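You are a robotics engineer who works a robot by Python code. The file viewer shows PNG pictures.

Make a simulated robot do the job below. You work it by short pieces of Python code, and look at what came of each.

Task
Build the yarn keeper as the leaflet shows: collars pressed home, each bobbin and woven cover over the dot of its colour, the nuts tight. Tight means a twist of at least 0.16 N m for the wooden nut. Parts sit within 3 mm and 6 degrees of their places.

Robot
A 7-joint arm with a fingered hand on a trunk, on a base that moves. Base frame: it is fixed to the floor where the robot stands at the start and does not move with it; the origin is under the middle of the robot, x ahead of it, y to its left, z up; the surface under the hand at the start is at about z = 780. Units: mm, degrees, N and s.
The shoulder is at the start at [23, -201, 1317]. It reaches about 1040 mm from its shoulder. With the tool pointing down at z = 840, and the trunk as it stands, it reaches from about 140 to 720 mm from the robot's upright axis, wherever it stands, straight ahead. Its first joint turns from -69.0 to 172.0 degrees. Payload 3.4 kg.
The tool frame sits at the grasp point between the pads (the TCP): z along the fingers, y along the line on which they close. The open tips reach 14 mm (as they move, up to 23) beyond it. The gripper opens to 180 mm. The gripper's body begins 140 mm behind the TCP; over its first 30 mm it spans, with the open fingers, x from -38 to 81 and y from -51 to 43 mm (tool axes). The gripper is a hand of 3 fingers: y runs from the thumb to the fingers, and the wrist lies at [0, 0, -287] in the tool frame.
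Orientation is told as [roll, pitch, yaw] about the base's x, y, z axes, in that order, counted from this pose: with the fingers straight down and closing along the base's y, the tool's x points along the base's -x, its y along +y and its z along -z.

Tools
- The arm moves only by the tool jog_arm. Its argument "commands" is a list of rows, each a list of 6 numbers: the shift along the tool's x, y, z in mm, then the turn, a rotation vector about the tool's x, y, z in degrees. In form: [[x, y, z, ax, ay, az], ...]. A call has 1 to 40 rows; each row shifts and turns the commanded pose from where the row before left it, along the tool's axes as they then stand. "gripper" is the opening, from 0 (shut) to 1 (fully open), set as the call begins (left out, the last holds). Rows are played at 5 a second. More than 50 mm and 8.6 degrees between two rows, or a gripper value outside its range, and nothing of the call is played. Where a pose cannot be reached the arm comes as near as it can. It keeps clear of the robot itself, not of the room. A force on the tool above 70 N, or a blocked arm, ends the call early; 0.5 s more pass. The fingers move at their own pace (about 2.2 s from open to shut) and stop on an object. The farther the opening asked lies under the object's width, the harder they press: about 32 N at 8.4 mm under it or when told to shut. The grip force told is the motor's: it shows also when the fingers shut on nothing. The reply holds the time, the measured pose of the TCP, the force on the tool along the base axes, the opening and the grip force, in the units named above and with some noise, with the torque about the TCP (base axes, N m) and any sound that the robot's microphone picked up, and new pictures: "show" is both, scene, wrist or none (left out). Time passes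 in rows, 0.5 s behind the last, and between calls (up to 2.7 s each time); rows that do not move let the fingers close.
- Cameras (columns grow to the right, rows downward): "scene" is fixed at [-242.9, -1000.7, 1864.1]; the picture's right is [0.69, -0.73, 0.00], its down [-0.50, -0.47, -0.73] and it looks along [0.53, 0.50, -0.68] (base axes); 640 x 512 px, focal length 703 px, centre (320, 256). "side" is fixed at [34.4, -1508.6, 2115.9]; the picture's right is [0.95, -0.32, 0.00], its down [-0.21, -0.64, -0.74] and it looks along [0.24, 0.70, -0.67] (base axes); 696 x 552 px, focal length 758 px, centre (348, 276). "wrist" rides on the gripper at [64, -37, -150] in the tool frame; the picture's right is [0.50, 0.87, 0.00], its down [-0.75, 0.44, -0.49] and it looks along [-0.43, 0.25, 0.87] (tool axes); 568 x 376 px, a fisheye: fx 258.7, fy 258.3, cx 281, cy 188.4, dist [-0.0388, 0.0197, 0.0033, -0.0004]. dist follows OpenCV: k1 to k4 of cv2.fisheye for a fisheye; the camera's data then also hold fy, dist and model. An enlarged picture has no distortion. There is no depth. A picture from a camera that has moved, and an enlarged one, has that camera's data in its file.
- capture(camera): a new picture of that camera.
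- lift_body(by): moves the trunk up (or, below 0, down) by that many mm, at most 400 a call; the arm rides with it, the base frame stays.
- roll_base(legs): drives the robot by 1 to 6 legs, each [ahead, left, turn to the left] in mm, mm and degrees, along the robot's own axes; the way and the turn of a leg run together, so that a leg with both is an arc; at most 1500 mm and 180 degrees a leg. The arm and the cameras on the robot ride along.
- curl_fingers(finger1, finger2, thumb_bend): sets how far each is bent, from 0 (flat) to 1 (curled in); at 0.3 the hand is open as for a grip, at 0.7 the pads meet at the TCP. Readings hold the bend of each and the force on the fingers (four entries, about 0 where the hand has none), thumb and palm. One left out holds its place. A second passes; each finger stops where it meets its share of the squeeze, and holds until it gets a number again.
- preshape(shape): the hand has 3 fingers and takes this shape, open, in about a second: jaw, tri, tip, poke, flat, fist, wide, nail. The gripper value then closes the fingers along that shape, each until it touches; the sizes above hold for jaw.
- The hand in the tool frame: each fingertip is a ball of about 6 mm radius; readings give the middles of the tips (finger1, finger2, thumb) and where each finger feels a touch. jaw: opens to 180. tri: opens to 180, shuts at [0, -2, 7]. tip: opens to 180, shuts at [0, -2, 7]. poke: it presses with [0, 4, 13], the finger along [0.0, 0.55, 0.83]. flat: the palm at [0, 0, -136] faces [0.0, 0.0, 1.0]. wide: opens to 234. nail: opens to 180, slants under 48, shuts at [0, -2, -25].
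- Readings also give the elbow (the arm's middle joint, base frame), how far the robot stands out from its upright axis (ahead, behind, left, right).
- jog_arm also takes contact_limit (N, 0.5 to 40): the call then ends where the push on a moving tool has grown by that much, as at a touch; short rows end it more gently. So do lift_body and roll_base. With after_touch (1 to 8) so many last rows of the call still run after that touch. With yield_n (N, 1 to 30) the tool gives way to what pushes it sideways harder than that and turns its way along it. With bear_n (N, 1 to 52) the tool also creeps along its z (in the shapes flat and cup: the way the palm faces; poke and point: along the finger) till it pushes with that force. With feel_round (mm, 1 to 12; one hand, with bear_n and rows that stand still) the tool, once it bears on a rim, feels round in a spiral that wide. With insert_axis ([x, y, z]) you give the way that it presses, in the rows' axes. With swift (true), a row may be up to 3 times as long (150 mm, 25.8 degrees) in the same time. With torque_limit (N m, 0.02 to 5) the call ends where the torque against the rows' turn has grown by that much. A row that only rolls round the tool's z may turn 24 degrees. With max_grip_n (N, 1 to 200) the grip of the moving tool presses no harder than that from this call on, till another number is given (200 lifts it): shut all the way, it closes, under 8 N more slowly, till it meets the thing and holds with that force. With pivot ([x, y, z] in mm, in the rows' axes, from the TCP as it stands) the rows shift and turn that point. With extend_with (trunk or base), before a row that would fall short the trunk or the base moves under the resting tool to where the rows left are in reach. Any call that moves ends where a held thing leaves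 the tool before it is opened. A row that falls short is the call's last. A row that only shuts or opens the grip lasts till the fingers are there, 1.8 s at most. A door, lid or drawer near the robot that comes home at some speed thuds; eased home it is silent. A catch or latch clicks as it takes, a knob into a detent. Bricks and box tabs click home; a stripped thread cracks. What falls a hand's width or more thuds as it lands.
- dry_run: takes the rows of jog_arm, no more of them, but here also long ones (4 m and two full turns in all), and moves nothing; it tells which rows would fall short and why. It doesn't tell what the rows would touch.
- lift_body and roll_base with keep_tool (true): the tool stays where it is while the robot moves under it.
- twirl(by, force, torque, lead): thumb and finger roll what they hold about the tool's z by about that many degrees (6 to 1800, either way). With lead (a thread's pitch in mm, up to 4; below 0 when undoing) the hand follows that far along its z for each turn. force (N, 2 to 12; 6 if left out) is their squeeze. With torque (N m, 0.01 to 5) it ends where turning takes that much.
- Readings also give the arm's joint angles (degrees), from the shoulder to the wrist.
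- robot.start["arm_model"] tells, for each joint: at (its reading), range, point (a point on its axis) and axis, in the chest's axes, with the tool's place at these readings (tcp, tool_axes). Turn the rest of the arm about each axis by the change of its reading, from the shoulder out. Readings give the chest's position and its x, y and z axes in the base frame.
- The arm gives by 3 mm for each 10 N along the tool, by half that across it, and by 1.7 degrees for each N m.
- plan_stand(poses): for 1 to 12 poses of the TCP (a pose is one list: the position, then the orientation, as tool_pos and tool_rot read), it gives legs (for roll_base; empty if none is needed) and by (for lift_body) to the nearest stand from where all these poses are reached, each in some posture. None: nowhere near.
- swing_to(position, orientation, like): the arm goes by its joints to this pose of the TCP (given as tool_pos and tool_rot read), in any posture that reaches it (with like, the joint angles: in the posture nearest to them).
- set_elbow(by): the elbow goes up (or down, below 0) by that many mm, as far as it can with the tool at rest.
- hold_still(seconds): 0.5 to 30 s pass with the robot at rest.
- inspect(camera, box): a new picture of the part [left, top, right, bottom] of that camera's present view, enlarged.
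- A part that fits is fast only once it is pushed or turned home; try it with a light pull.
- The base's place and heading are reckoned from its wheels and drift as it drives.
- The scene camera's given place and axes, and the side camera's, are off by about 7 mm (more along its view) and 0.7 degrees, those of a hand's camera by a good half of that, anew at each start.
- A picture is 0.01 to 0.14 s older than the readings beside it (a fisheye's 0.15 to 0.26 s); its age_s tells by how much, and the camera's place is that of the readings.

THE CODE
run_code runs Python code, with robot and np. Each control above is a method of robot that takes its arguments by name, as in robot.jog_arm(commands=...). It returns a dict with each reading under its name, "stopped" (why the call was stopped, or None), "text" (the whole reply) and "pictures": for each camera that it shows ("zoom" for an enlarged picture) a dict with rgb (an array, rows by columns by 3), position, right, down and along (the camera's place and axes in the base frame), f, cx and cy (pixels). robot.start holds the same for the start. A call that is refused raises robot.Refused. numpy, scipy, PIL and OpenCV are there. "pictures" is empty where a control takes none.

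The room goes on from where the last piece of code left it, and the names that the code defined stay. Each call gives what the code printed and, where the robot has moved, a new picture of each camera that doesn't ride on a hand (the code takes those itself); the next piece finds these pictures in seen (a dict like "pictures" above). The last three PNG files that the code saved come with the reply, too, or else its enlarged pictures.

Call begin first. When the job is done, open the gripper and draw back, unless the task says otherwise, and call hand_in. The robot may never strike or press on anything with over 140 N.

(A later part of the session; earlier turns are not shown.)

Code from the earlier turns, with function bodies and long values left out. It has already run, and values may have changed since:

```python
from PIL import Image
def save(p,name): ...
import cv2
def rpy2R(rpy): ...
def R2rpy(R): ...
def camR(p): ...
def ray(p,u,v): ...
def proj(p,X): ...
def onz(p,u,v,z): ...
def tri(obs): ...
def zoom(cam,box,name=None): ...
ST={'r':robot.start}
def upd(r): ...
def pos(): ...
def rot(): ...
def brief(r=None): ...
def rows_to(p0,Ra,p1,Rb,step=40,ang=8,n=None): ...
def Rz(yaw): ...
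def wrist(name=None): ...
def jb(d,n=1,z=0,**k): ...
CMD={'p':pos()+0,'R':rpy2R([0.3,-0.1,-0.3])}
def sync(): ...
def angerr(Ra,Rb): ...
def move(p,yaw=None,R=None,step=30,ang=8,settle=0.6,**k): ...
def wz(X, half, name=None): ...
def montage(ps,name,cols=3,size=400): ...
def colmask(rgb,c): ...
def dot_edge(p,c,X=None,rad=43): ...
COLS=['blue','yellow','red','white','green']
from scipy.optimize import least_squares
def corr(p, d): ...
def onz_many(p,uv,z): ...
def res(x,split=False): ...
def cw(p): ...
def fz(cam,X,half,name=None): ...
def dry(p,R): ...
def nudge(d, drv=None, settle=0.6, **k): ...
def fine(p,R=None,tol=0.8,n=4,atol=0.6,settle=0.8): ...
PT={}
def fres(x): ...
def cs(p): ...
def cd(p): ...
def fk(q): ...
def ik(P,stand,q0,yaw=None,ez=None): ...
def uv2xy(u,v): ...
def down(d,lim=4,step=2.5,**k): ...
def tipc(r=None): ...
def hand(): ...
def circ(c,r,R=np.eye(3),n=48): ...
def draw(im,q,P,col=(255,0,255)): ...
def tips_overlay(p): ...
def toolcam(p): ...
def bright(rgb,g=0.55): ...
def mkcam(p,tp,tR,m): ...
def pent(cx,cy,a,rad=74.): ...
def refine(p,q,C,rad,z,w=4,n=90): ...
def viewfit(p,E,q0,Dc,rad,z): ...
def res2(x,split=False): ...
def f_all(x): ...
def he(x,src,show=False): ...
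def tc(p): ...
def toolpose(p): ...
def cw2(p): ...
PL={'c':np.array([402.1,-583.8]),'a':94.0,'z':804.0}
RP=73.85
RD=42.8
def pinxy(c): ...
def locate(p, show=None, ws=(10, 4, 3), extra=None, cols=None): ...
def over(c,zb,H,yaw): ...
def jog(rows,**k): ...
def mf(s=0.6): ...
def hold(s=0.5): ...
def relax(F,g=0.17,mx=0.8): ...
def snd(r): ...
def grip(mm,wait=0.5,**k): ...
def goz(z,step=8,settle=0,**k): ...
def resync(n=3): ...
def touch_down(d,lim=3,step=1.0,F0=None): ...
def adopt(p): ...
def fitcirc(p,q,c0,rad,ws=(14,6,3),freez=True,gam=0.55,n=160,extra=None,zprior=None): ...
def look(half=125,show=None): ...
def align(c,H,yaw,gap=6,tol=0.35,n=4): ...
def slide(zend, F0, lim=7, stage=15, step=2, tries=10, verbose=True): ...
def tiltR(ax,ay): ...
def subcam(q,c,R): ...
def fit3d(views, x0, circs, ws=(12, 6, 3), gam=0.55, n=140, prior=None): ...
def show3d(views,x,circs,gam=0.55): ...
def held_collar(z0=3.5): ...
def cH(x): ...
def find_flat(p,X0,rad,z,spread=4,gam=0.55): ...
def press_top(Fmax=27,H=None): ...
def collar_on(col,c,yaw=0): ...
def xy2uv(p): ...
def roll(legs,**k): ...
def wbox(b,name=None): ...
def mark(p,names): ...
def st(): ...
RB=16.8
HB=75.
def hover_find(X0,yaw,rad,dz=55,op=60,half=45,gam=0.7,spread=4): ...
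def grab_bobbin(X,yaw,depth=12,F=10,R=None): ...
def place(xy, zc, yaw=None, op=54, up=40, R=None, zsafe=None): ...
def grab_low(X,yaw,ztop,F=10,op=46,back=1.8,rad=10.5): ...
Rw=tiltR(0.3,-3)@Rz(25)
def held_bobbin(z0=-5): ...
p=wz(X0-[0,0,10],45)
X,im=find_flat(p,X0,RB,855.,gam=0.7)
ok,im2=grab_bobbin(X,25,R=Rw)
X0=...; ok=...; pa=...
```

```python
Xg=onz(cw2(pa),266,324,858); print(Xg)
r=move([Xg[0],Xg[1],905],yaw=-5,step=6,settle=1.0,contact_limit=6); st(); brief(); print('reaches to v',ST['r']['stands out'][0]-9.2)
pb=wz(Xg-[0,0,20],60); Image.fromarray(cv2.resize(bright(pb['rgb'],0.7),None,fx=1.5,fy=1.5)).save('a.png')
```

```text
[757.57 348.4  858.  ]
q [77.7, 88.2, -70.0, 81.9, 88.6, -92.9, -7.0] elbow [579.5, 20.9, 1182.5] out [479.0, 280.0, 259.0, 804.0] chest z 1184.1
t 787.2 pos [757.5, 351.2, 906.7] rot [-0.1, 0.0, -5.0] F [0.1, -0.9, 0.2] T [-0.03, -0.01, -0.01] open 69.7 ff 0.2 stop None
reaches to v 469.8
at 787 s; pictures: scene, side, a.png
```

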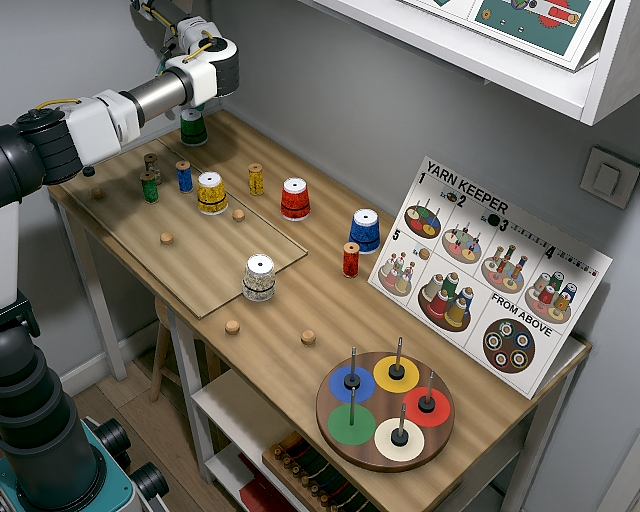

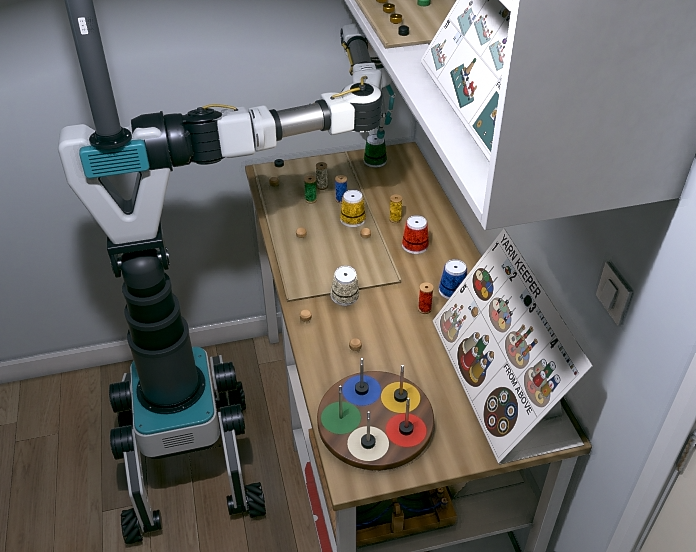

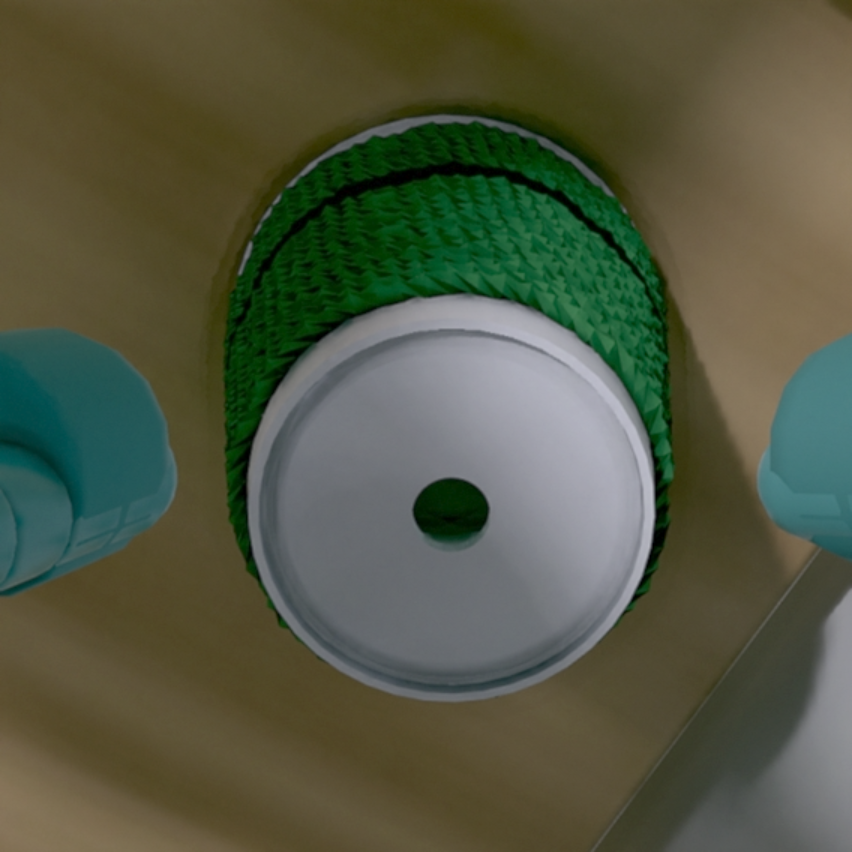

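```python
qa,qb=cw2(pa),cw2(pb)
X,e=tri([(qa,266,324),(qb,451.5/1.5,514.5/1.5)]); print('hole',X,e)
for z in (858,859,860,861):
    l,r_=onz(qb,248.5/1.5,505/1.5,z),onz(qb,655/1.5,505/1.5,z)
    print(z,'outer dia',np.linalg.norm(l-r_),'inner',np.linalg.norm(onz(qb,260/1.5,505/1.5,z)-onz(qb,643/1.5,505/1.5,z)),'inner rim centre',(onz(qb,451/1.5,329/1.5,z)+onz(qb,451/1.5,692/1.5,z))/2,'hole',np.linalg.norm(onz(qb,413/1.5,514/1.5,z)-onz(qb,490/1.5,514/1.5,z)),onz(qb,451.5/1.5,514.5/1.5,z))
for u,v in ((450,116),(240,268),(625,210),(330,152)): print('foot r',np.linalg.norm(onz(qb,u/1.5,v/1.5,781)[:2]-X[:2]))
for z in (853,850,847): print(z,'yarn start r',np.linalg.norm(onz(qb,450/1.5,295/1.5,z)[:2]-X[:2]))
```

```text
hole [758.46 349.42 855.59] [0.32, 0.32]
858 outer dia 51.58484267019744 inner 48.60265464928338 inner rim centre [758.16 349.5  858.  ] hole 9.798657796934611 [757.37 349.19 858.  ]
859 outer dia 51.329487847591864 inner 48.362062226903085 inner rim centre [757.81 349.32 859.  ] hole 9.750152569546236 [757.03 349.02 859.  ]
860 outer dia 51.074133024986345 inner 48.121469804522896 inner rim centre [757.47 349.15 860.  ] hole 9.701647342157907 [756.69 348.85 860.  ]
861 outer dia 50.81877820238077 inner 47.88087738214265 inner rim centre [757.13 348.97 861.  ] hole 9.65314211476968 [756.35 348.67 861.  ]
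foot r 37.668246486687735
foot r 36.3721711414232
foot r 37.21971699728331
foot r 37.08818396801517
853 yarn start r 27.518499013664357
850 yarn start r 26.786395511948808
847 yarn start r 26.05434390362449
at 787 s; pictures: none, as the robot has not moved
```

```python
RC=25.5; HCV=80.
adopt(pb); Xg=np.array([757.5,349.1,860.])
def grab_cover(X,R,depth=15,F=8,op=76):
    ax=-R[:,2]
    move(X+ax*22,R=R,step=8,gripper=op/180,settle=0.6)
    n=int(np.ceil((22+depth-7)/2.5)); r=jog([[0,0,(22+depth-7)/n,0,0,0]]*n,contact_limit=4)
    if r['stopped']:
        F_=mf(); rem=(CMD['p']-X)@ax+depth-7; print('stopped on the way down',CMD['p'],F_,rem)
        if np.linalg.norm(F_)<1.2 and rem>1: r=jog([[0,0,rem/np.ceil(rem/2),0,0,0]]*int(np.ceil(rem/2)),contact_limit=4)
    hold(0.5); p=wz(X,70); q=tc(p); c,inl=fitcirc(p,q,[0,0,7-depth],24.05,gam=0.8,freez=False,ws=(10,5,3)); print('before closing',c,inl)
    im=bright(p['rgb'],0.7); draw(im,q,circ(c,24.05))
    return c,inl,im
c,inl,im=grab_cover(Xg,Rz(-5)); st(); Image.fromarray(im).save('a.png')
if inl>40 and np.hypot(*c[:2])<4:
    grip(0,1.5,max_grip_n=8); hand()
    goz(CMD['p'][2]+10,3,0.5); hand(); print(mf())
    p=wz(pos(),75); Image.fromarray(bright(p['rgb'],0.7)).save('b.png')
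```

```text
before closing [-0.47  1.39 -8.  ] 62
q [72.5, 88.4, -72.9, 82.0, 89.6, -85.0, -6.9] elbow [581.3, 21.3, 1177.7] out [477.0, 280.0, 259.0, 805.0] chest z 1184.1
tips [[29.0, 17.0, 6.3], [-28.9, 17.3, 6.5], [0.6, -32.2, 7.1]] centre [-0.03  0.96] 33.168699126919556 [6.3 6.5 7.1] forces [7.1, 6.8, 0.0] [0.0, 7.1, 0.1] touch [[26.1, 15.6, 6.9], [-25.8, 15.7, 6.5], [-1.0, -28.6, 6.8]] open 55.2 ff 8.1
tips [[29.0, 17.0, 6.3], [-28.9, 17.3, 6.5], [0.6, -32.2, 7.1]] centre [-0.03  0.96] 33.168699126919556 [6.3 6.5 7.1] forces [7.1, 6.8, 0.0] [0.0, 7.1, 0.0] touch [[25.8, 14.4, 5.8], [-25.7, 15.3, 6.7], [-1.3, -27.6, 7.0]] open 55.2 ff 7.9
[-0.02 -0.06 -0.16]
at 798 s; pictures: scene, side, a.png, b.png
```

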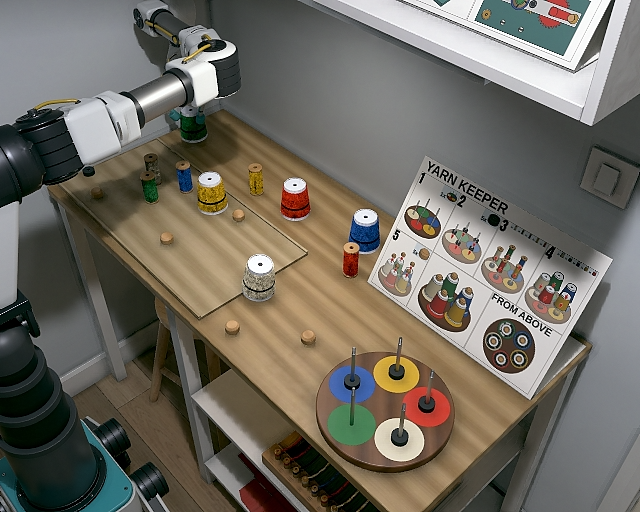

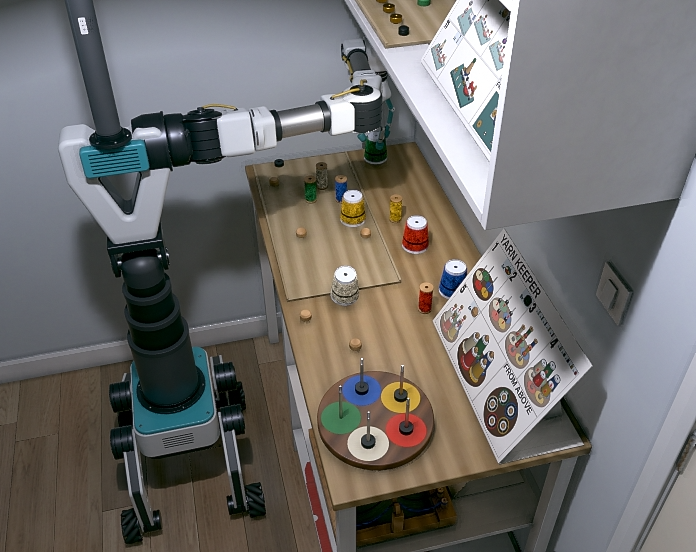

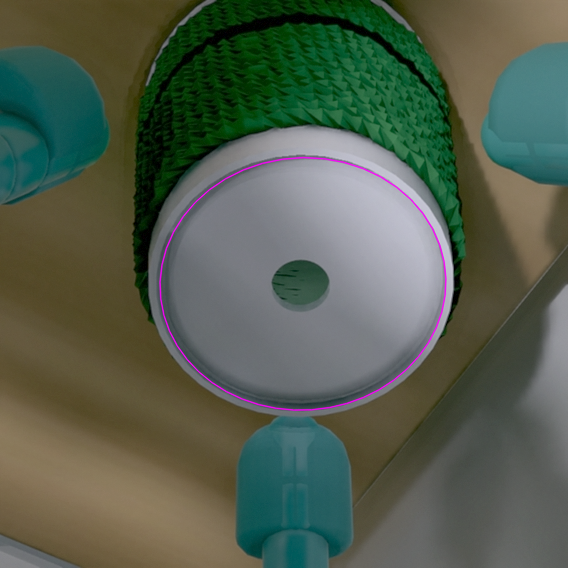

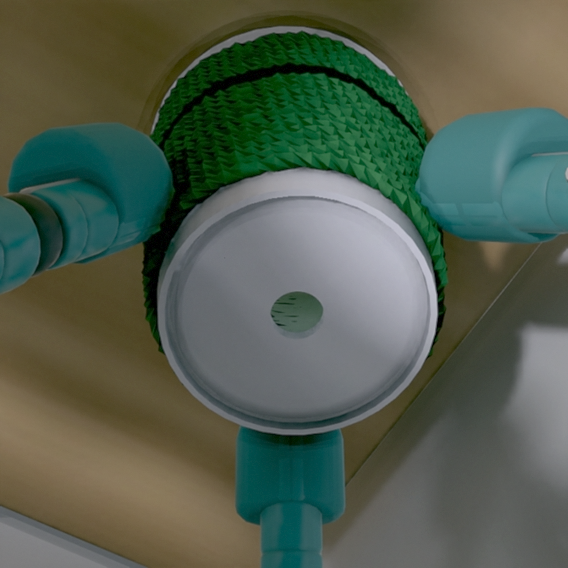

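```python
def spheres(P,R,op):
    r0=op/2+6; out=[]
    for a in (30,150,270):
        d=np.array([np.cos(np.radians(a)),np.sin(np.radians(a)),0])
        for dr,z,rad in ((0,7,7),(7,1,12),(16,-11,12),(24,-28,9),(31,-45,9),(37,-62,11),(30,-85,10),(20,-110,10)):
            out.append(np.r_[P+R@(d*(r0+dr)+[0,0,z]),rad])
    out.append(np.r_[P+R@[66,-40,-155],22])
    return np.array(out)
def obst(skip=()):
    O=[]
    for n,X in PT.items():
        if n in skip or n in DONE: continue
        if n.endswith('cov'): O.append((n,X[:2],X[2]-80,X[2]+2,37,27))
        elif n.endswith('bob'): O.append((n,X[:2],X[2]-75,X[2],17,17))
        else: O.append((n,X[:2],X[2]-20,X[2],15,15))
    return O
def clearance(P,R,op,O):
    S=spheres(np.array(P,float),R,op); best=(999,None)
    for n,xy,z0,z1,ra,rb in O:
        h=np.clip((S[:,2]-z0)/(z1-z0),0,1); dr=np.linalg.norm(S[:,:2]-xy,axis=1)-(ra+(rb-ra)*h); dz=S[:,2]-z1
        d=np.where(dz>0,np.hypot(np.maximum(dr,0),dz),dr)-S[:,3]
        if d.min()<best[0]: best=(round(float(d.min()),1),n)
    return best
DONE={'c2','c3','c4','c5'}
def yaws(P,op,skip,rng=range(-150,61,15),extra=[]):
    O=obst(skip)+extra; return [(y,*clearance(P,Rz(y),op,O)) for y in rng]
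print(yaws([490,295,860],72,['gcov'],range(-60,31,10)))
goz(970,15); move([600,320,970],yaw=-5,settle=0)
ok=place([490,295],860,yaw=-22,op=72,up=45); st(); PT['gcov']=np.array([490,295,868.]); goz(935,15,0.5)
```

```text
[(-60, -5.8, 'wbob'), (-50, -5.9, 'wbob'), (-40, -2.9, 'wbob'), (-30, 4.0, 'wbob'), (-20, 13.0, 'wbob'), (-10, 10.0, 'gbob'), (0, 4.0, 'gbob'), (10, 1.9, 'gbob'), (20, 4.0, 'gbob'), (30, 10.0, 'gbob')]
placed True [490.  295.  860.9] expected 860 [-0.59 -0.13  1.75]
q [81.7, 101.8, -75.7, 136.7, 92.6, -89.6, 51.9] elbow [573.3, -68.0, 1199.8] out [412.0, 280.0, 259.0, 665.0] chest z 1182.4
at 817 s; pictures: scene, side
```

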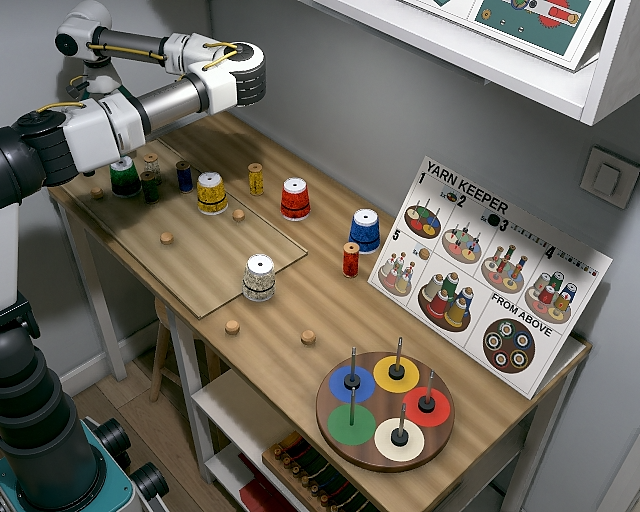

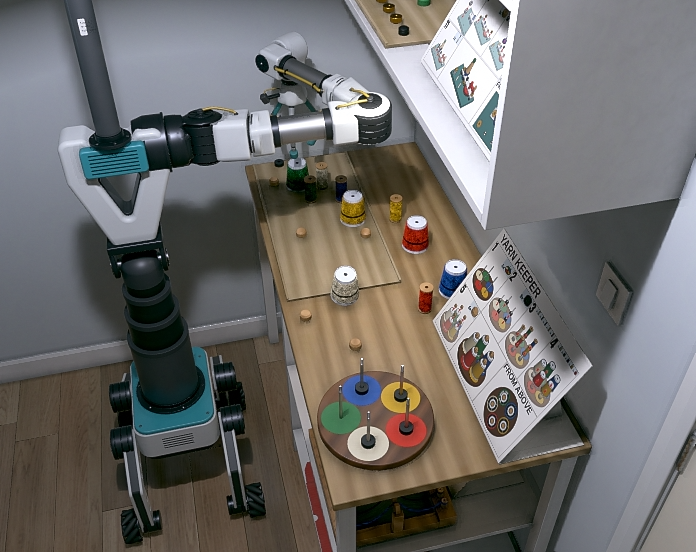

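```python
Rc1=tiltR(4.5,-0.4)@Rz(-5); print(-Rc1[:,2])
X0=np.array([461,420,800.])
print(clearance([461,420,803],Rc1,42,obst(['c1'])))
move([462,370,935],R=Rc1,gripper=44/180,settle=0.5); resync(); st()
move([462,390,880],R=Rc1,step=12,settle=0.8); st()
pa=wz(X0,45); adopt(pa); X,im=find_flat(pa,X0,14.9,800.); Image.fromarray(im).save('a.png'); print(xy2uv(X))
w=wz(X0+[0,30,0],110,'b.png')
```

```text
[-0.01 -0.08  1.  ]
(27.3, 'gcov')
q [82.0, 91.3, -70.3, 132.8, 91.5, -92.0, 41.1] elbow [579.2, 4.0, 1187.6] out [460.0, 280.0, 259.0, 666.0] chest z 1182.4
q [76.5, 88.7, -74.0, 129.6, 85.0, -85.1, 41.1] elbow [581.3, 21.6, 1177.4] out [482.0, 280.0, 259.0, 665.0] chest z 1181.5
found [465.56 419.35 800.  ] 51
[424.03 461.3 ]
at 821 s; pictures: scene, side, a.png, b.png
```

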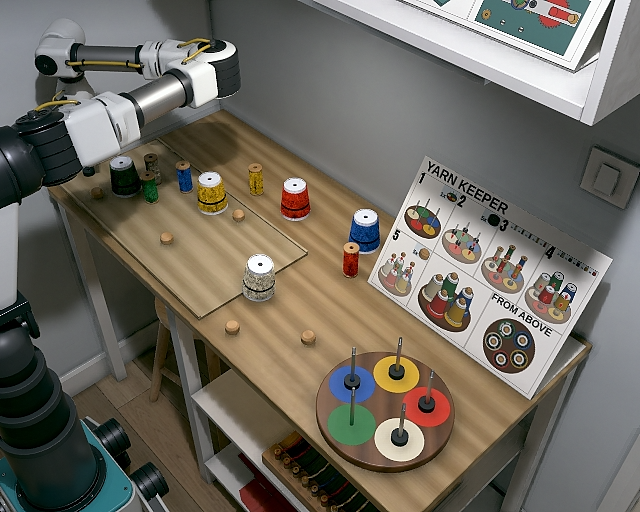

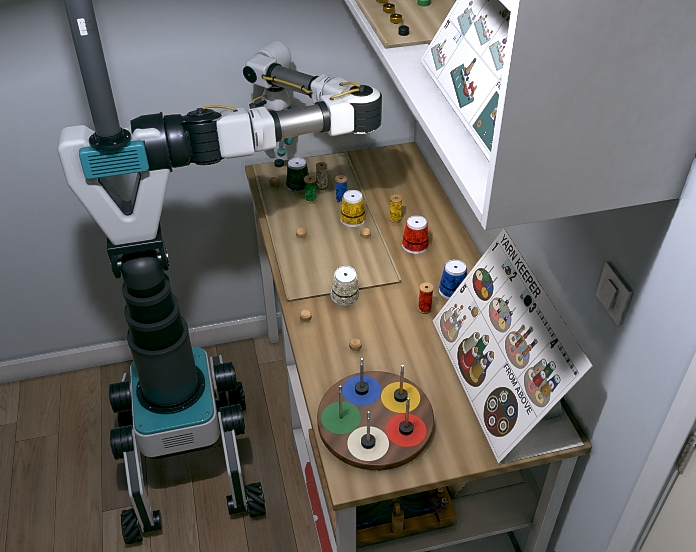

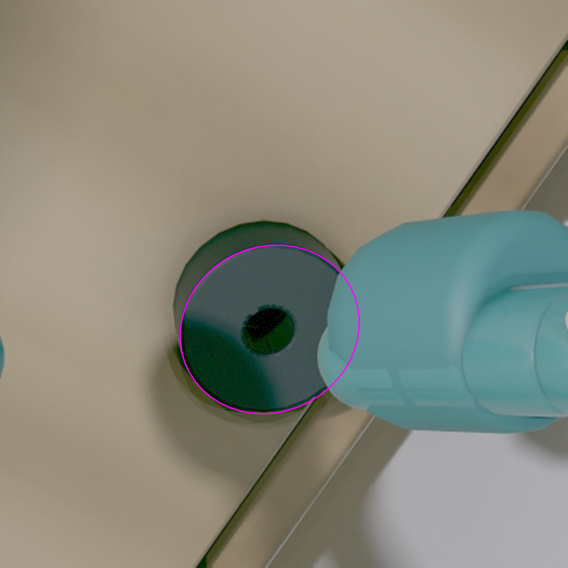

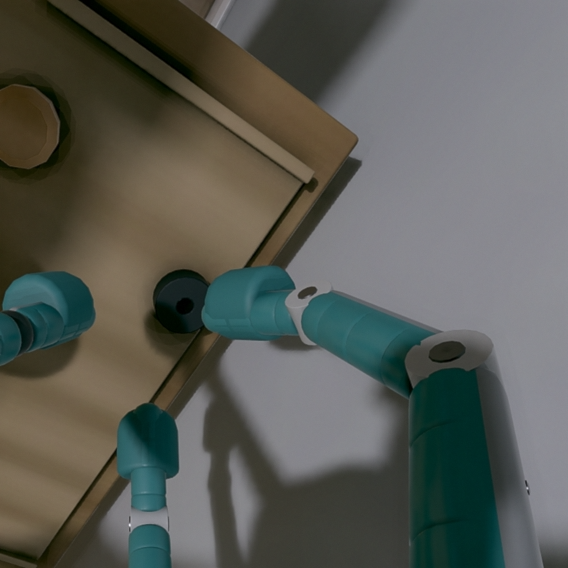

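```python
q=cw2(pa); print('table edge v',xy2uv(onz(q,370,422,780)),xy2uv(onz(q,270,565,780)),'tray edge',xy2uv(onz(q,300,412,788)))
move([463,392,835],R=Rc1,step=10,gripper=40/180,settle=0.5); F0=mf()
r=move([X[0],X[1]-1.5,825],R=Rc1,step=1.5,settle=0.5,contact_limit=3); print(mf()-F0,CMD['p']); st(); hand()
if not r['stopped']:
    t=touch_down(30,F0=F0); print(t,CMD['p'],mf()-F0); hand(); st()
    nudge([0,0,1.0])
p=wz(pos()+[0,0,-4],50); im=bright(p['rgb']); draw(im,cw2(p),circ(X,14.9)); Image.fromarray(im).save('a.png')
```

```text
table edge v [435.94 495.16] [471.1  495.47] tray edge [437.83 478.97]
[ 0.4  -0.21 -0.07] [465.56 417.85 825.  ]
q [71.5, 84.1, -76.7, 124.3, 79.3, -79.8, 40.3] elbow [577.0, 47.3, 1160.6] out [508.0, 280.0, 259.0, 661.0] chest z 1181.5
tips [[23.2, 13.0, 7.3], [-22.2, 13.0, 7.4], [-0.3, -26.1, 6.7]] centre [0.5  0.03] 26.143445074640525 [7.3 7.4 6.7] forces [0.1, 0.0, 0.0] [0.1, 0.0, 0.1] touch None open 39.9 ff 0.1
True [465.56 417.85 804.5 ] [-0.44 -0.28  2.89]
tips [[23.2, 13.0, 7.3], [-22.2, 13.0, 7.4], [-0.1, -25.7, 8.4]] centre [0.5 0.3] 26.009763776256783 [7.3 7.4 8.4] forces [0.0, 0.0, 0.0] [0.0, 2.4, 0.0] touch [None, None, [-1.0, -28.2, 14.9]] open 38.5 ff 0.1
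q [69.1, 83.6, -77.8, 123.4, 77.1, -77.1, 40.5] elbow [576.0, 51.7, 1154.0] out [508.0, 280.0, 259.0, 660.0] chest z 1182.2
at 837 s; pictures: scene, side, a.png
```

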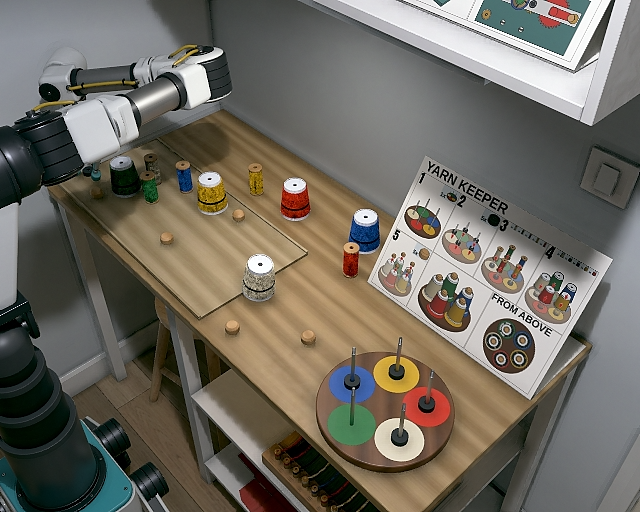

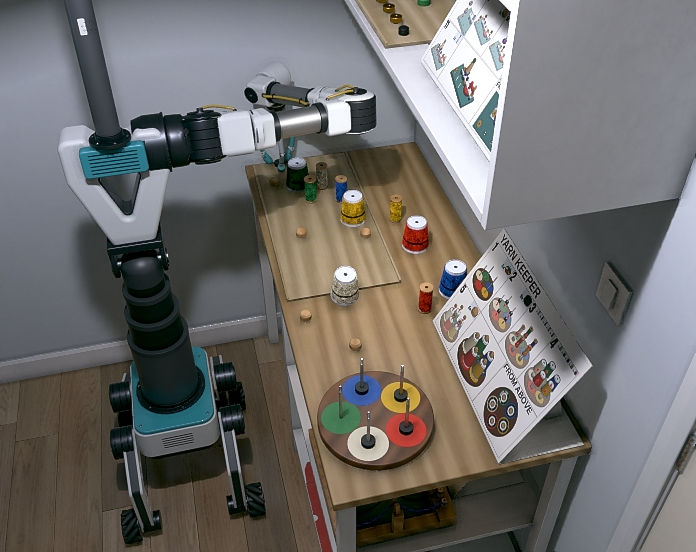

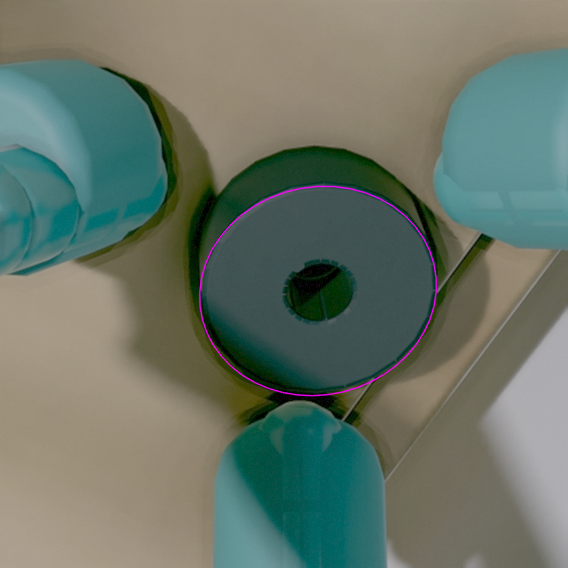

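```python
Rc2=tiltR(3,-0.3)@Rz(-5)
r=move(CMD['p']+[0,0.5,0],R=Rc2,ang=0.4,settle=0.5,contact_limit=3); print(mf()-F0); st()
t=touch_down(4,F0=F0); print(t,CMD['p']); nudge([0,0,0.5])
grip(0,1.5,max_grip_n=8); hand(); print(mf()-F0)
assert 20<ST['r']['opening']<32
move(CMD['p']+[0,-2,10],step=3,settle=0); move(CMD['p']+[-1,-12,40],step=8,settle=0); move([462,385,930],step=15,settle=0.5); hand()
move([440,330,960],yaw=20,step=15,settle=0.8); st()
x,im=held_collar(4.5); Image.fromarray(im).save('a.png')
```

```text
[ 0.47  0.15 -0.32]
q [69.4, 82.8, -77.6, 122.7, 77.9, -78.7, 40.3] elbow [576.9, 54.6, 1154.3] out [509.0, 280.0, 259.0, 659.0] chest z 1182.4
True [465.56 418.35 802.7 ]
tips [[17.0, 8.8, 7.6], [-14.5, 8.4, 6.4], [0.4, -16.5, 5.4]] centre [1.35 0.97] 17.50024168348624 [7.6 6.4 5.4] forces [6.5, 5.9, 0.1] [0.0, 5.8, 0.0] touch [[12.9, 7.4, 6.4], [-11.5, 7.3, 7.4], [0.7, -13.3, 7.1]] open 26.3 ff 7.0
[ 0.25 -0.58 -0.25]
tips [[15.6, 10.5, 7.1], [-15.2, 7.8, 6.2], [-0.2, -17.0, 7.0]] centre [0.95 0.63] 17.667236050433708 [7.1 6.2 7. ] forces [7.5, 7.0, 0.0] [0.0, 5.8, 0.0] touch [[13.1, 7.7, 7.2], [-11.6, 7.0, 7.1], [1.1, -13.4, 7.0]] open 25.9 ff 7.4
q [79.7, 92.2, -61.9, 136.3, 99.9, -98.9, 19.3] elbow [579.0, -4.4, 1193.1] out [441.0, 280.0, 259.0, 667.0] chest z 1180.5
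collar in hand [0.76 1.5  3.1  2.62 0.8 ] 142 tips [1.81 1.31]
at 855 s; pictures: scene, side, a.png
```

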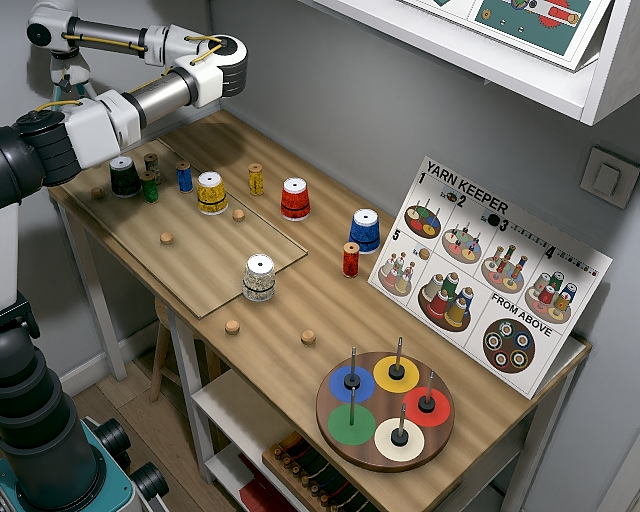

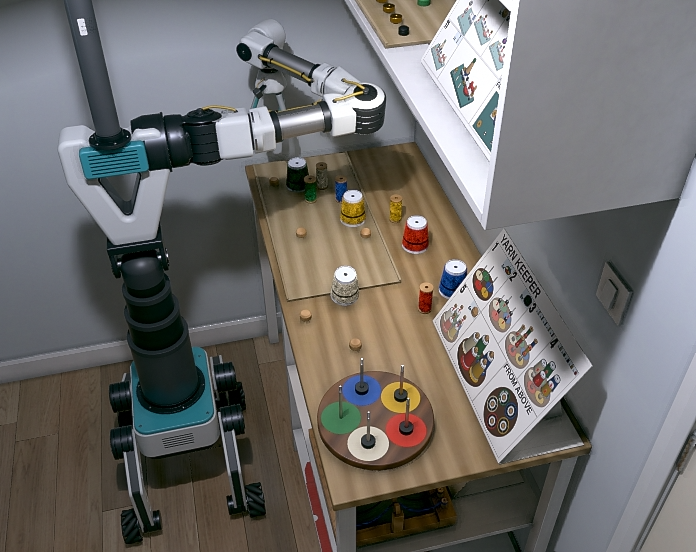

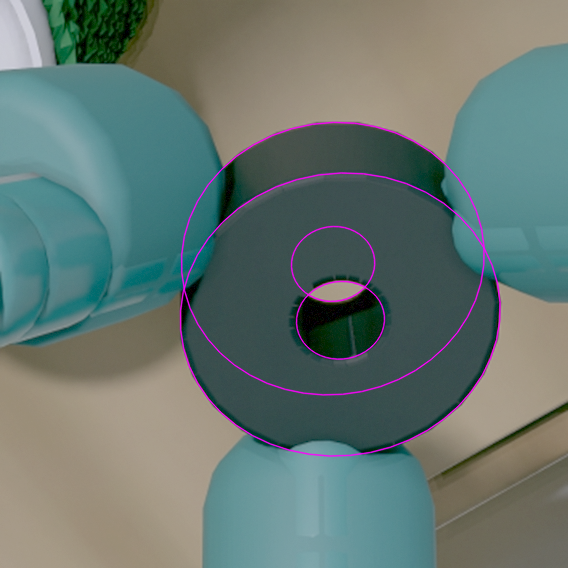

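```python
grip(0,0.5,max_grip_n=12); goz(975,15,0.5)
r=roll([[0,118,0]])
if not r['stopped']: r=roll([[0,0,-44]])
if not r['stopped']: r=roll([[0,0,-4-ST['r']['robot x, y, heading'][2]]])
hold(1.0); brief(); hand()
def leg_to(x,y,h=None):
    bx,by,bh=ST['r']['robot x, y, heading']; a=np.radians(bh); d=np.array([x-bx,y-by])
    return [d[0]*np.cos(a)+d[1]*np.sin(a),-d[0]*np.sin(a)+d[1]*np.cos(a),0 if h is None else h-bh]
print(leg_to(5,70))
```

```text
base [-128.3, 0.2, 84.4] out [439.0, 277.0, 259.0, 666.0] stop None []
base [-130.4, -1.8, 40.5] out [440.0, 285.0, 270.0, 667.0] stop None []
base [-128.3, 0.8, -3.1] out [440.0, 289.0, 262.0, 666.0] stop None []
t 866.3 pos [228.7, -440.2, 972.7] rot [-0.2, 0.3, -67.6] F [-0.5, 0.0, 0.0] T [0.02, -0.03, 0.01] open 25.9 ff 11.6 stop None
tips [[16.8, 9.7, 6.3], [-14.7, 9.2, 7.0], [-0.2, -15.9, 6.5]] centre [1.17 1.63] 17.585812305919486 [6.3 7.  6.5] forces [12.5, 10.2, 0.0] [0.0, 9.6, 0.0] touch [[14.2, 8.6, 6.7], [-11.7, 7.6, 6.5], [0.4, -12.9, 6.2]] open 25.9 ff 11.6
[np.float64(128.36414762561137), np.float64(76.25336454445963), 0]
at 866 s; pictures: scene, side
```

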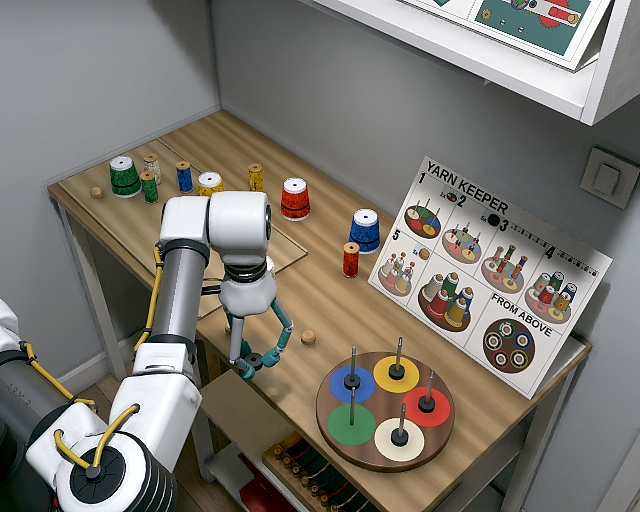

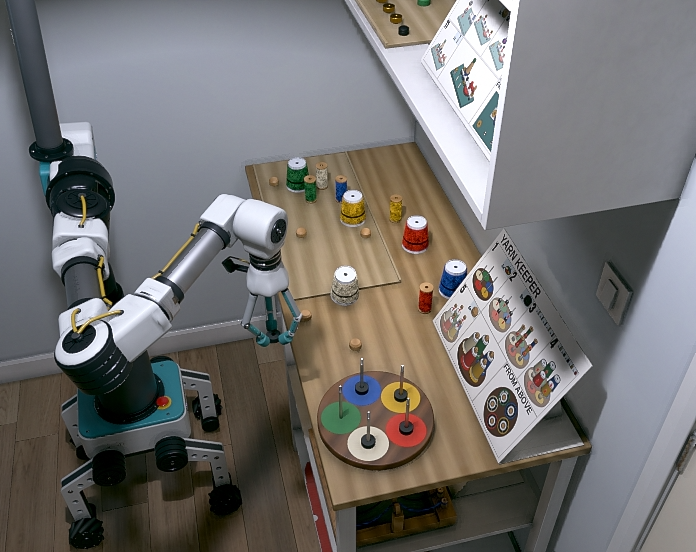

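```python
r=roll([leg_to(5,70)]); 
r=upd(robot.lift_body(by=70,keep_tool=True)); hold(1.5); resync(); st(); brief()
move([400,-520,965],yaw=-30,settle=1.2); resync(); st()
p=wz([*PL['c'],804],115); 
def relocate(p):
    q=cw2(p); E={c:dot_edge(p,c) for c in COLS}
    def f(x):
        Dc=pent(x[0],x[1],x[2],RP)
        return np.concatenate([np.linalg.norm(onz_many(q,E[c],PL['z'])[:,:2]-Dc[i],axis=1)-RD for i,c in enumerate(COLS) if E[c] is not None and len(E[c])])
    s=least_squares(f,np.r_[PL['c'],PL['a']],loss='soft_l1',f_scale=2); s=least_squares(f,s.x,loss='cauchy',f_scale=0.5)
    print('plate',s.x,'was',PL,np.median(np.abs(s.fun))); return s.x
xx=relocate(p); OLD=dict(PL); PL['c']=xx[:2].copy(); PL['a']=float(xx[2])
P,R,x,inl=locate(p,'a.png'); print(x,inl)
```

```text
base [3.1, 64.0, -3.3] out [440.0, 273.0, 260.0, 669.0] stop None []
q [72.5, 91.5, -68.2, 134.9, 92.1, -91.6, 18.2] elbow [28.2, -520.8, 1254.4] out [440.0, 273.0, 260.0, 666.0] chest z 1249.2
t 871.8 pos [361.2, -373.3, 971.7] rot [-0.3, 0.3, -67.8] F [0.1, 0.1, 0.3] T [0.02, -0.01, 0.0] open 25.9 ff 12.2 stop None
q [69.7, 91.3, -66.8, 111.4, 90.4, -90.6, -42.8] elbow [26.1, -521.6, 1254.8] out [493.0, 273.0, 260.0, 660.0] chest z 1249.6
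plate [ 405.81 -582.89   93.87] was {'c': array([ 402.1, -583.8]), 'a': 94.0, 'z': 804.0} 0.7542073601835781
[ 0.25  0.1   0.74  0.06 -0.02 -0.19] 413
at 875 s; pictures: scene, side, a.png
```

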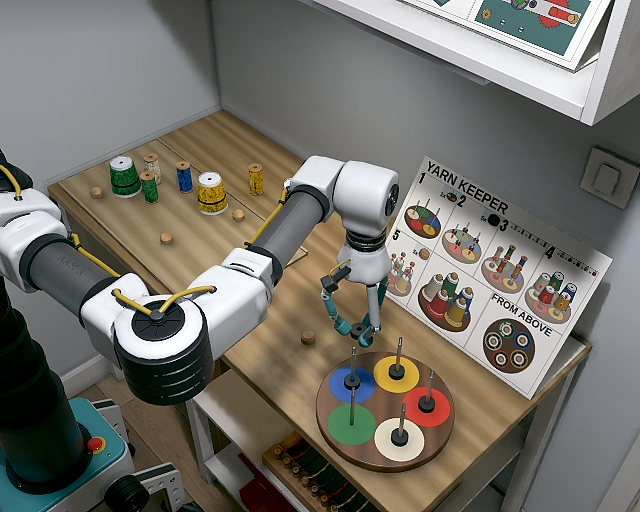

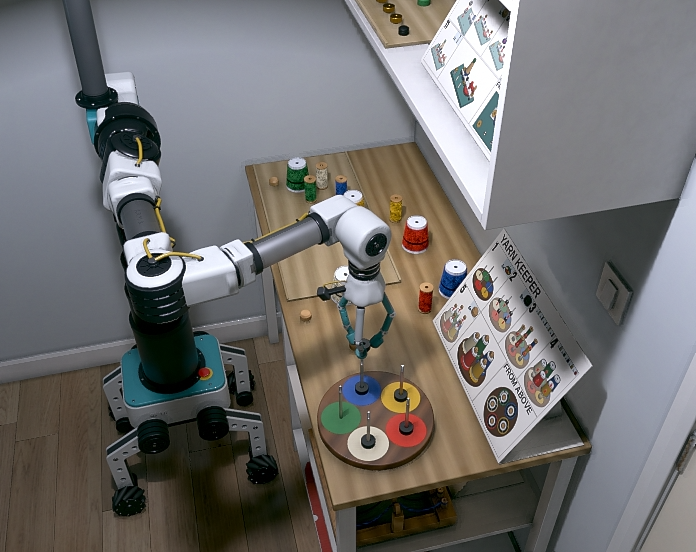

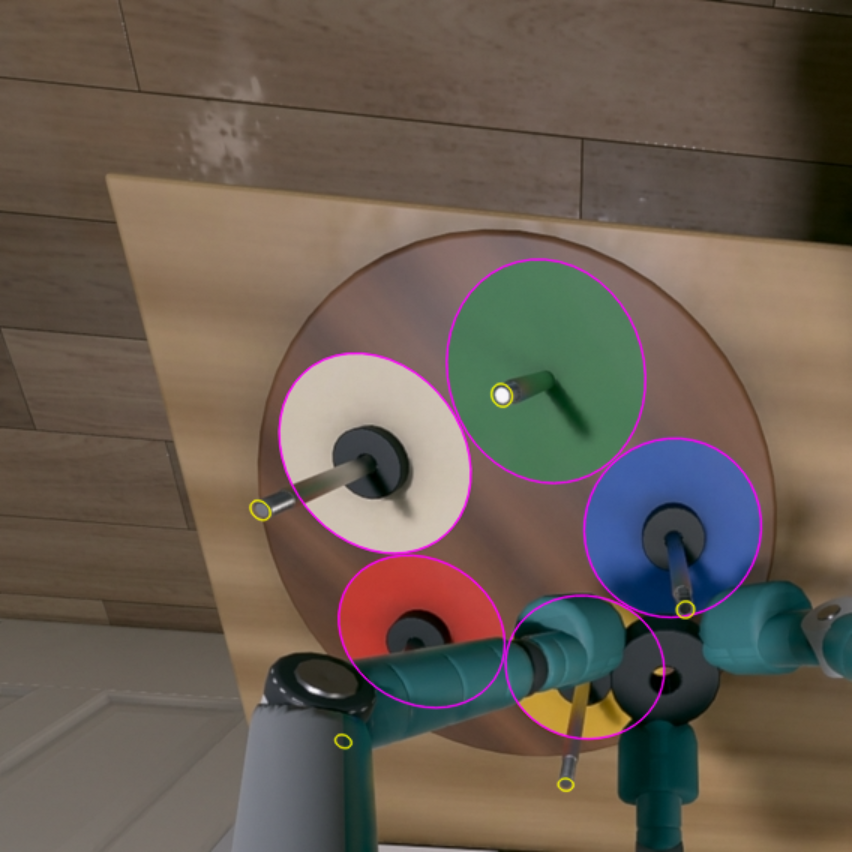

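```python
DONE.add('c1')
move([530,-330,945],yaw=0,settle=0); goz(808,15,0.5); resync()
t=touch_down(20,lim=3); print(t,CMD['p'])
grip(46); t=touch_down(5); print('table',t,CMD['p'],pos()); nudge([0,0,1.8])
p=wz(pos()+[0,0,-4],45); q=tc(p); c,inl=fitcirc(p,q,[0,0,3.5],14.9,freez=False); print(c,inl)
im0=bright(p['rgb']); draw(im0,q,circ(c,14.9))
assert inl>50 and np.hypot(*c[:2])<4
nudge(CMD['R']@np.array([c[0],c[1],0]))
grip(0,0.8,max_grip_n=15); hand()
goz(810,4); goz(950,20)
move([*pinxy('green'),945],yaw=60,settle=1.0); resync(); st()
x,im=held_collar(); Image.fromarray(np.hstack([im0,im])).save('a.png')
```

```text
True [ 529.57 -330.08  794.8 ]
table True [ 529.57 -330.08  794.2 ] [ 530.2 -329.3  794.8]
[1.67 2.6  3.5 ] 146
tips [[15.6, 10.3, 6.0], [-15.2, 8.8, 6.7], [0.0, -16.1, 5.7]] centre [0.6  1.36] 17.465353583429422 [6.  6.7 5.7] forces [14.5, 13.0, 0.0] [0.0, 13.6, 0.1] touch [[13.9, 8.1, 7.5], [-12.1, 8.1, 7.1], [0.6, -12.4, 5.7]] open 25.4 ff 14.8
q [65.5, 101.1, -69.8, 112.9, 91.9, -83.1, -140.4] elbow [-32.3, -517.9, 1281.4] out [428.0, 273.0, 260.0, 712.0] chest z 1250.8
collar in hand [0.27 2.2  2.7  0.44 2.13] 137 tips [0.7  1.62]
at 904 s; pictures: scene, side, a.png
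```

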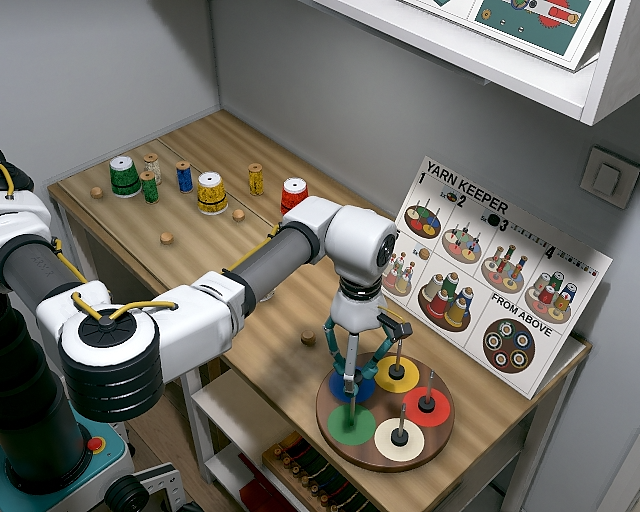

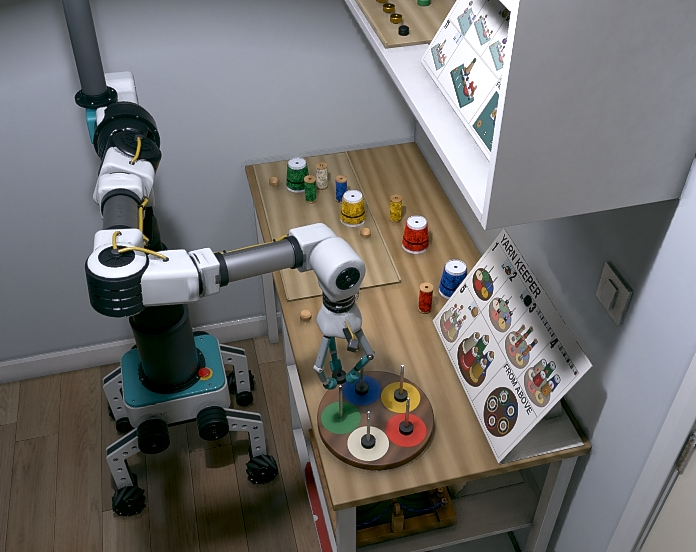

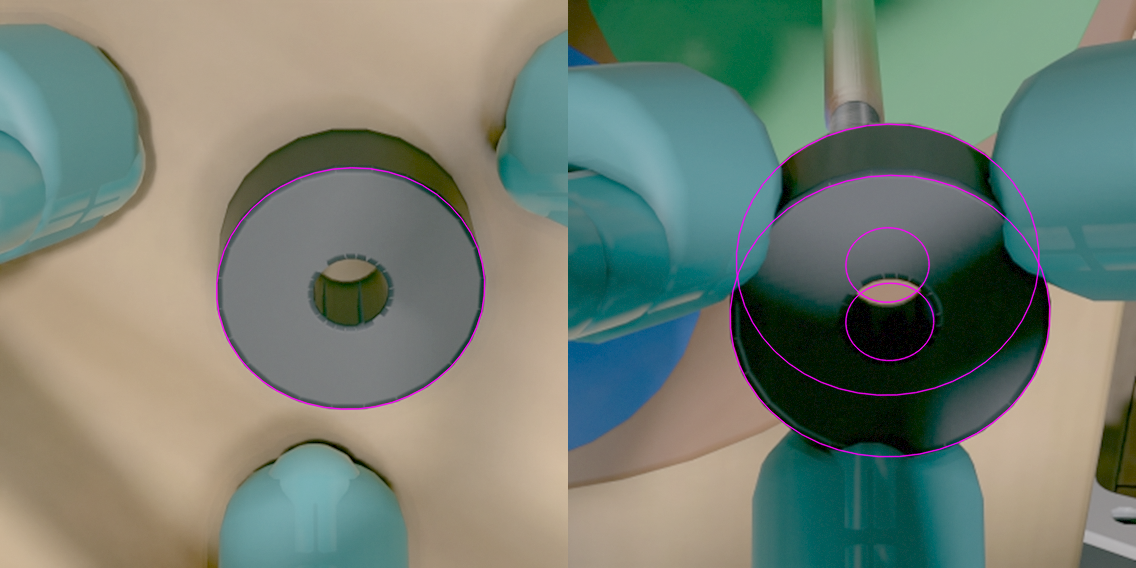

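```python
print(collar_on('green',np.array([0.4,2.1,3.2]),60))
a=fz('scene',np.r_[PL['c'],830],70,'b.png')
```

```text
align err [-2.17  0.15 16.78] tilt [0.22 0.22] x [ 0.57 -0.97  0.89] 466
 align err [ 0.49  0.49 -0.78] tilt [0.2  0.19] x [ 0.38 -0.09  1.05] 441
 align err [-0.04 -0.83 -0.29] tilt [0.19 0.19] x [-0.09  0.16  1.08] 442
 align err [0.3  0.11 0.12] tilt [0.21 0.2 ] x [0.64 0.19 1.23] 444
 slide [(914.7, [0.2, -0.2, -0.1], False), (912.6, [1.1, -0.0, 0.5], False)]
 slide [(897.6, [0.0, 0.4, 0.3], False)]
 slide [(882.6, [2.7, -0.7, 1.1], False), (867.6, [0.7, -0.3, 0.3], False), (852.6, [1.3, -0.2, 0.8], False), (837.6, [0.5, -0.1, -0.0], False), (823.2, [1.3, -0.2, 1.0], False)]
bottom True [ 337.66 -565.61  817.6 ] [-0.05  0.7   2.2 ]
['heard: snap']
press: touch z 834.8 [(4.5, 834.0), (4.3, 830.9), (7.3, 827.6), (10.2, 829.2), (14.0, 829.2), (15.6, 829.0), (19.6, 827.6), (23.5, 827.5), (27.4, 827.2)] touch [[3.9, 4.4, 7.3], [-2.7, 2.0, 6.4], [-0.1, -4.4, 6.5]]
True
at 971 s; pictures: scene, side, b.png
```

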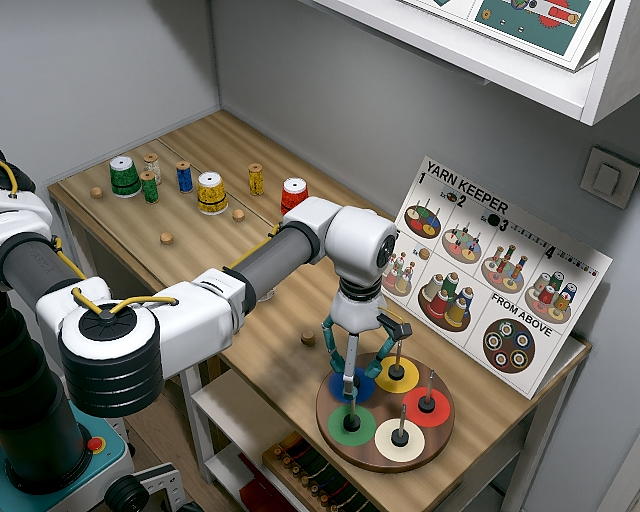

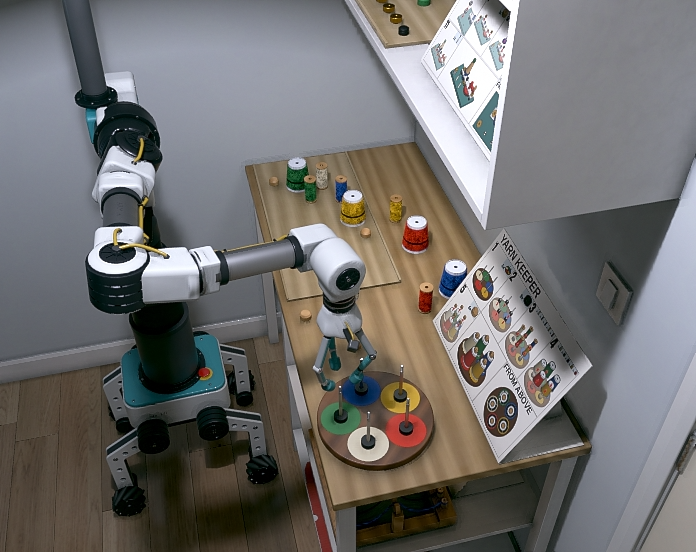

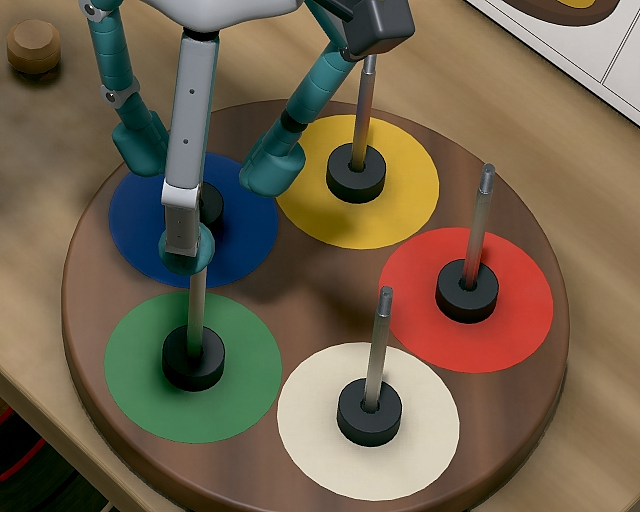

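```python
SOUNDS=[]
def upd(r):
    if 'tool_pos' in r: ST['r']=r
    s_=[l for l in r.get('text','').split('\n') if l.startswith('heard')]
    if s_: SOUNDS.append((r.get('clock'),s_)); print('  **',r.get('clock'),s_,r.get('tool_pos'),r.get('ft_force'))
    return r
def pull_test(col,yaw):
    move([*pinxy(col),945],yaw=yaw,gripper=42/180,settle=0.8); look()
    move([*pinxy(col),830],yaw=yaw,step=20,settle=0); goz(820.5,3,0.5); F0=mf()
    grip(0,1.0,max_grip_n=10); F=mf()-F0; relax(F); z0=CMD['p'][2]; out=[]
    for i in range(8):
        nudge([0,0,0.7],settle=0); F=mf(0.5)-F0; out.append(round(float(F[2]),1))
        if F[2]<-2.0: break
    print(col,'pull',out,'opening',ST['r']['opening'])
    goz(z0-0.5,1,0.5); grip(42); goz(945,20)
    return F[2]<-2.0
print(pull_test('green',60)); print(pull_test('white',0)); print(pull_test('red',-30)); print(pull_test('yellow',0))
```

```text
green pull [0.1, -1.4, -1.6, -4.1] opening 24.6
True
white pull [0.1, -0.1, -2.1] opening 24.0
True
red pull [-0.5, -2.1] opening 25.7
True
yellow pull [0.2, -2.4] opening 26.0
True
at 1041 s; pictures: scene, side, 1213_zoom.png, 1235_zoom.png, 1256_zoom.png
```

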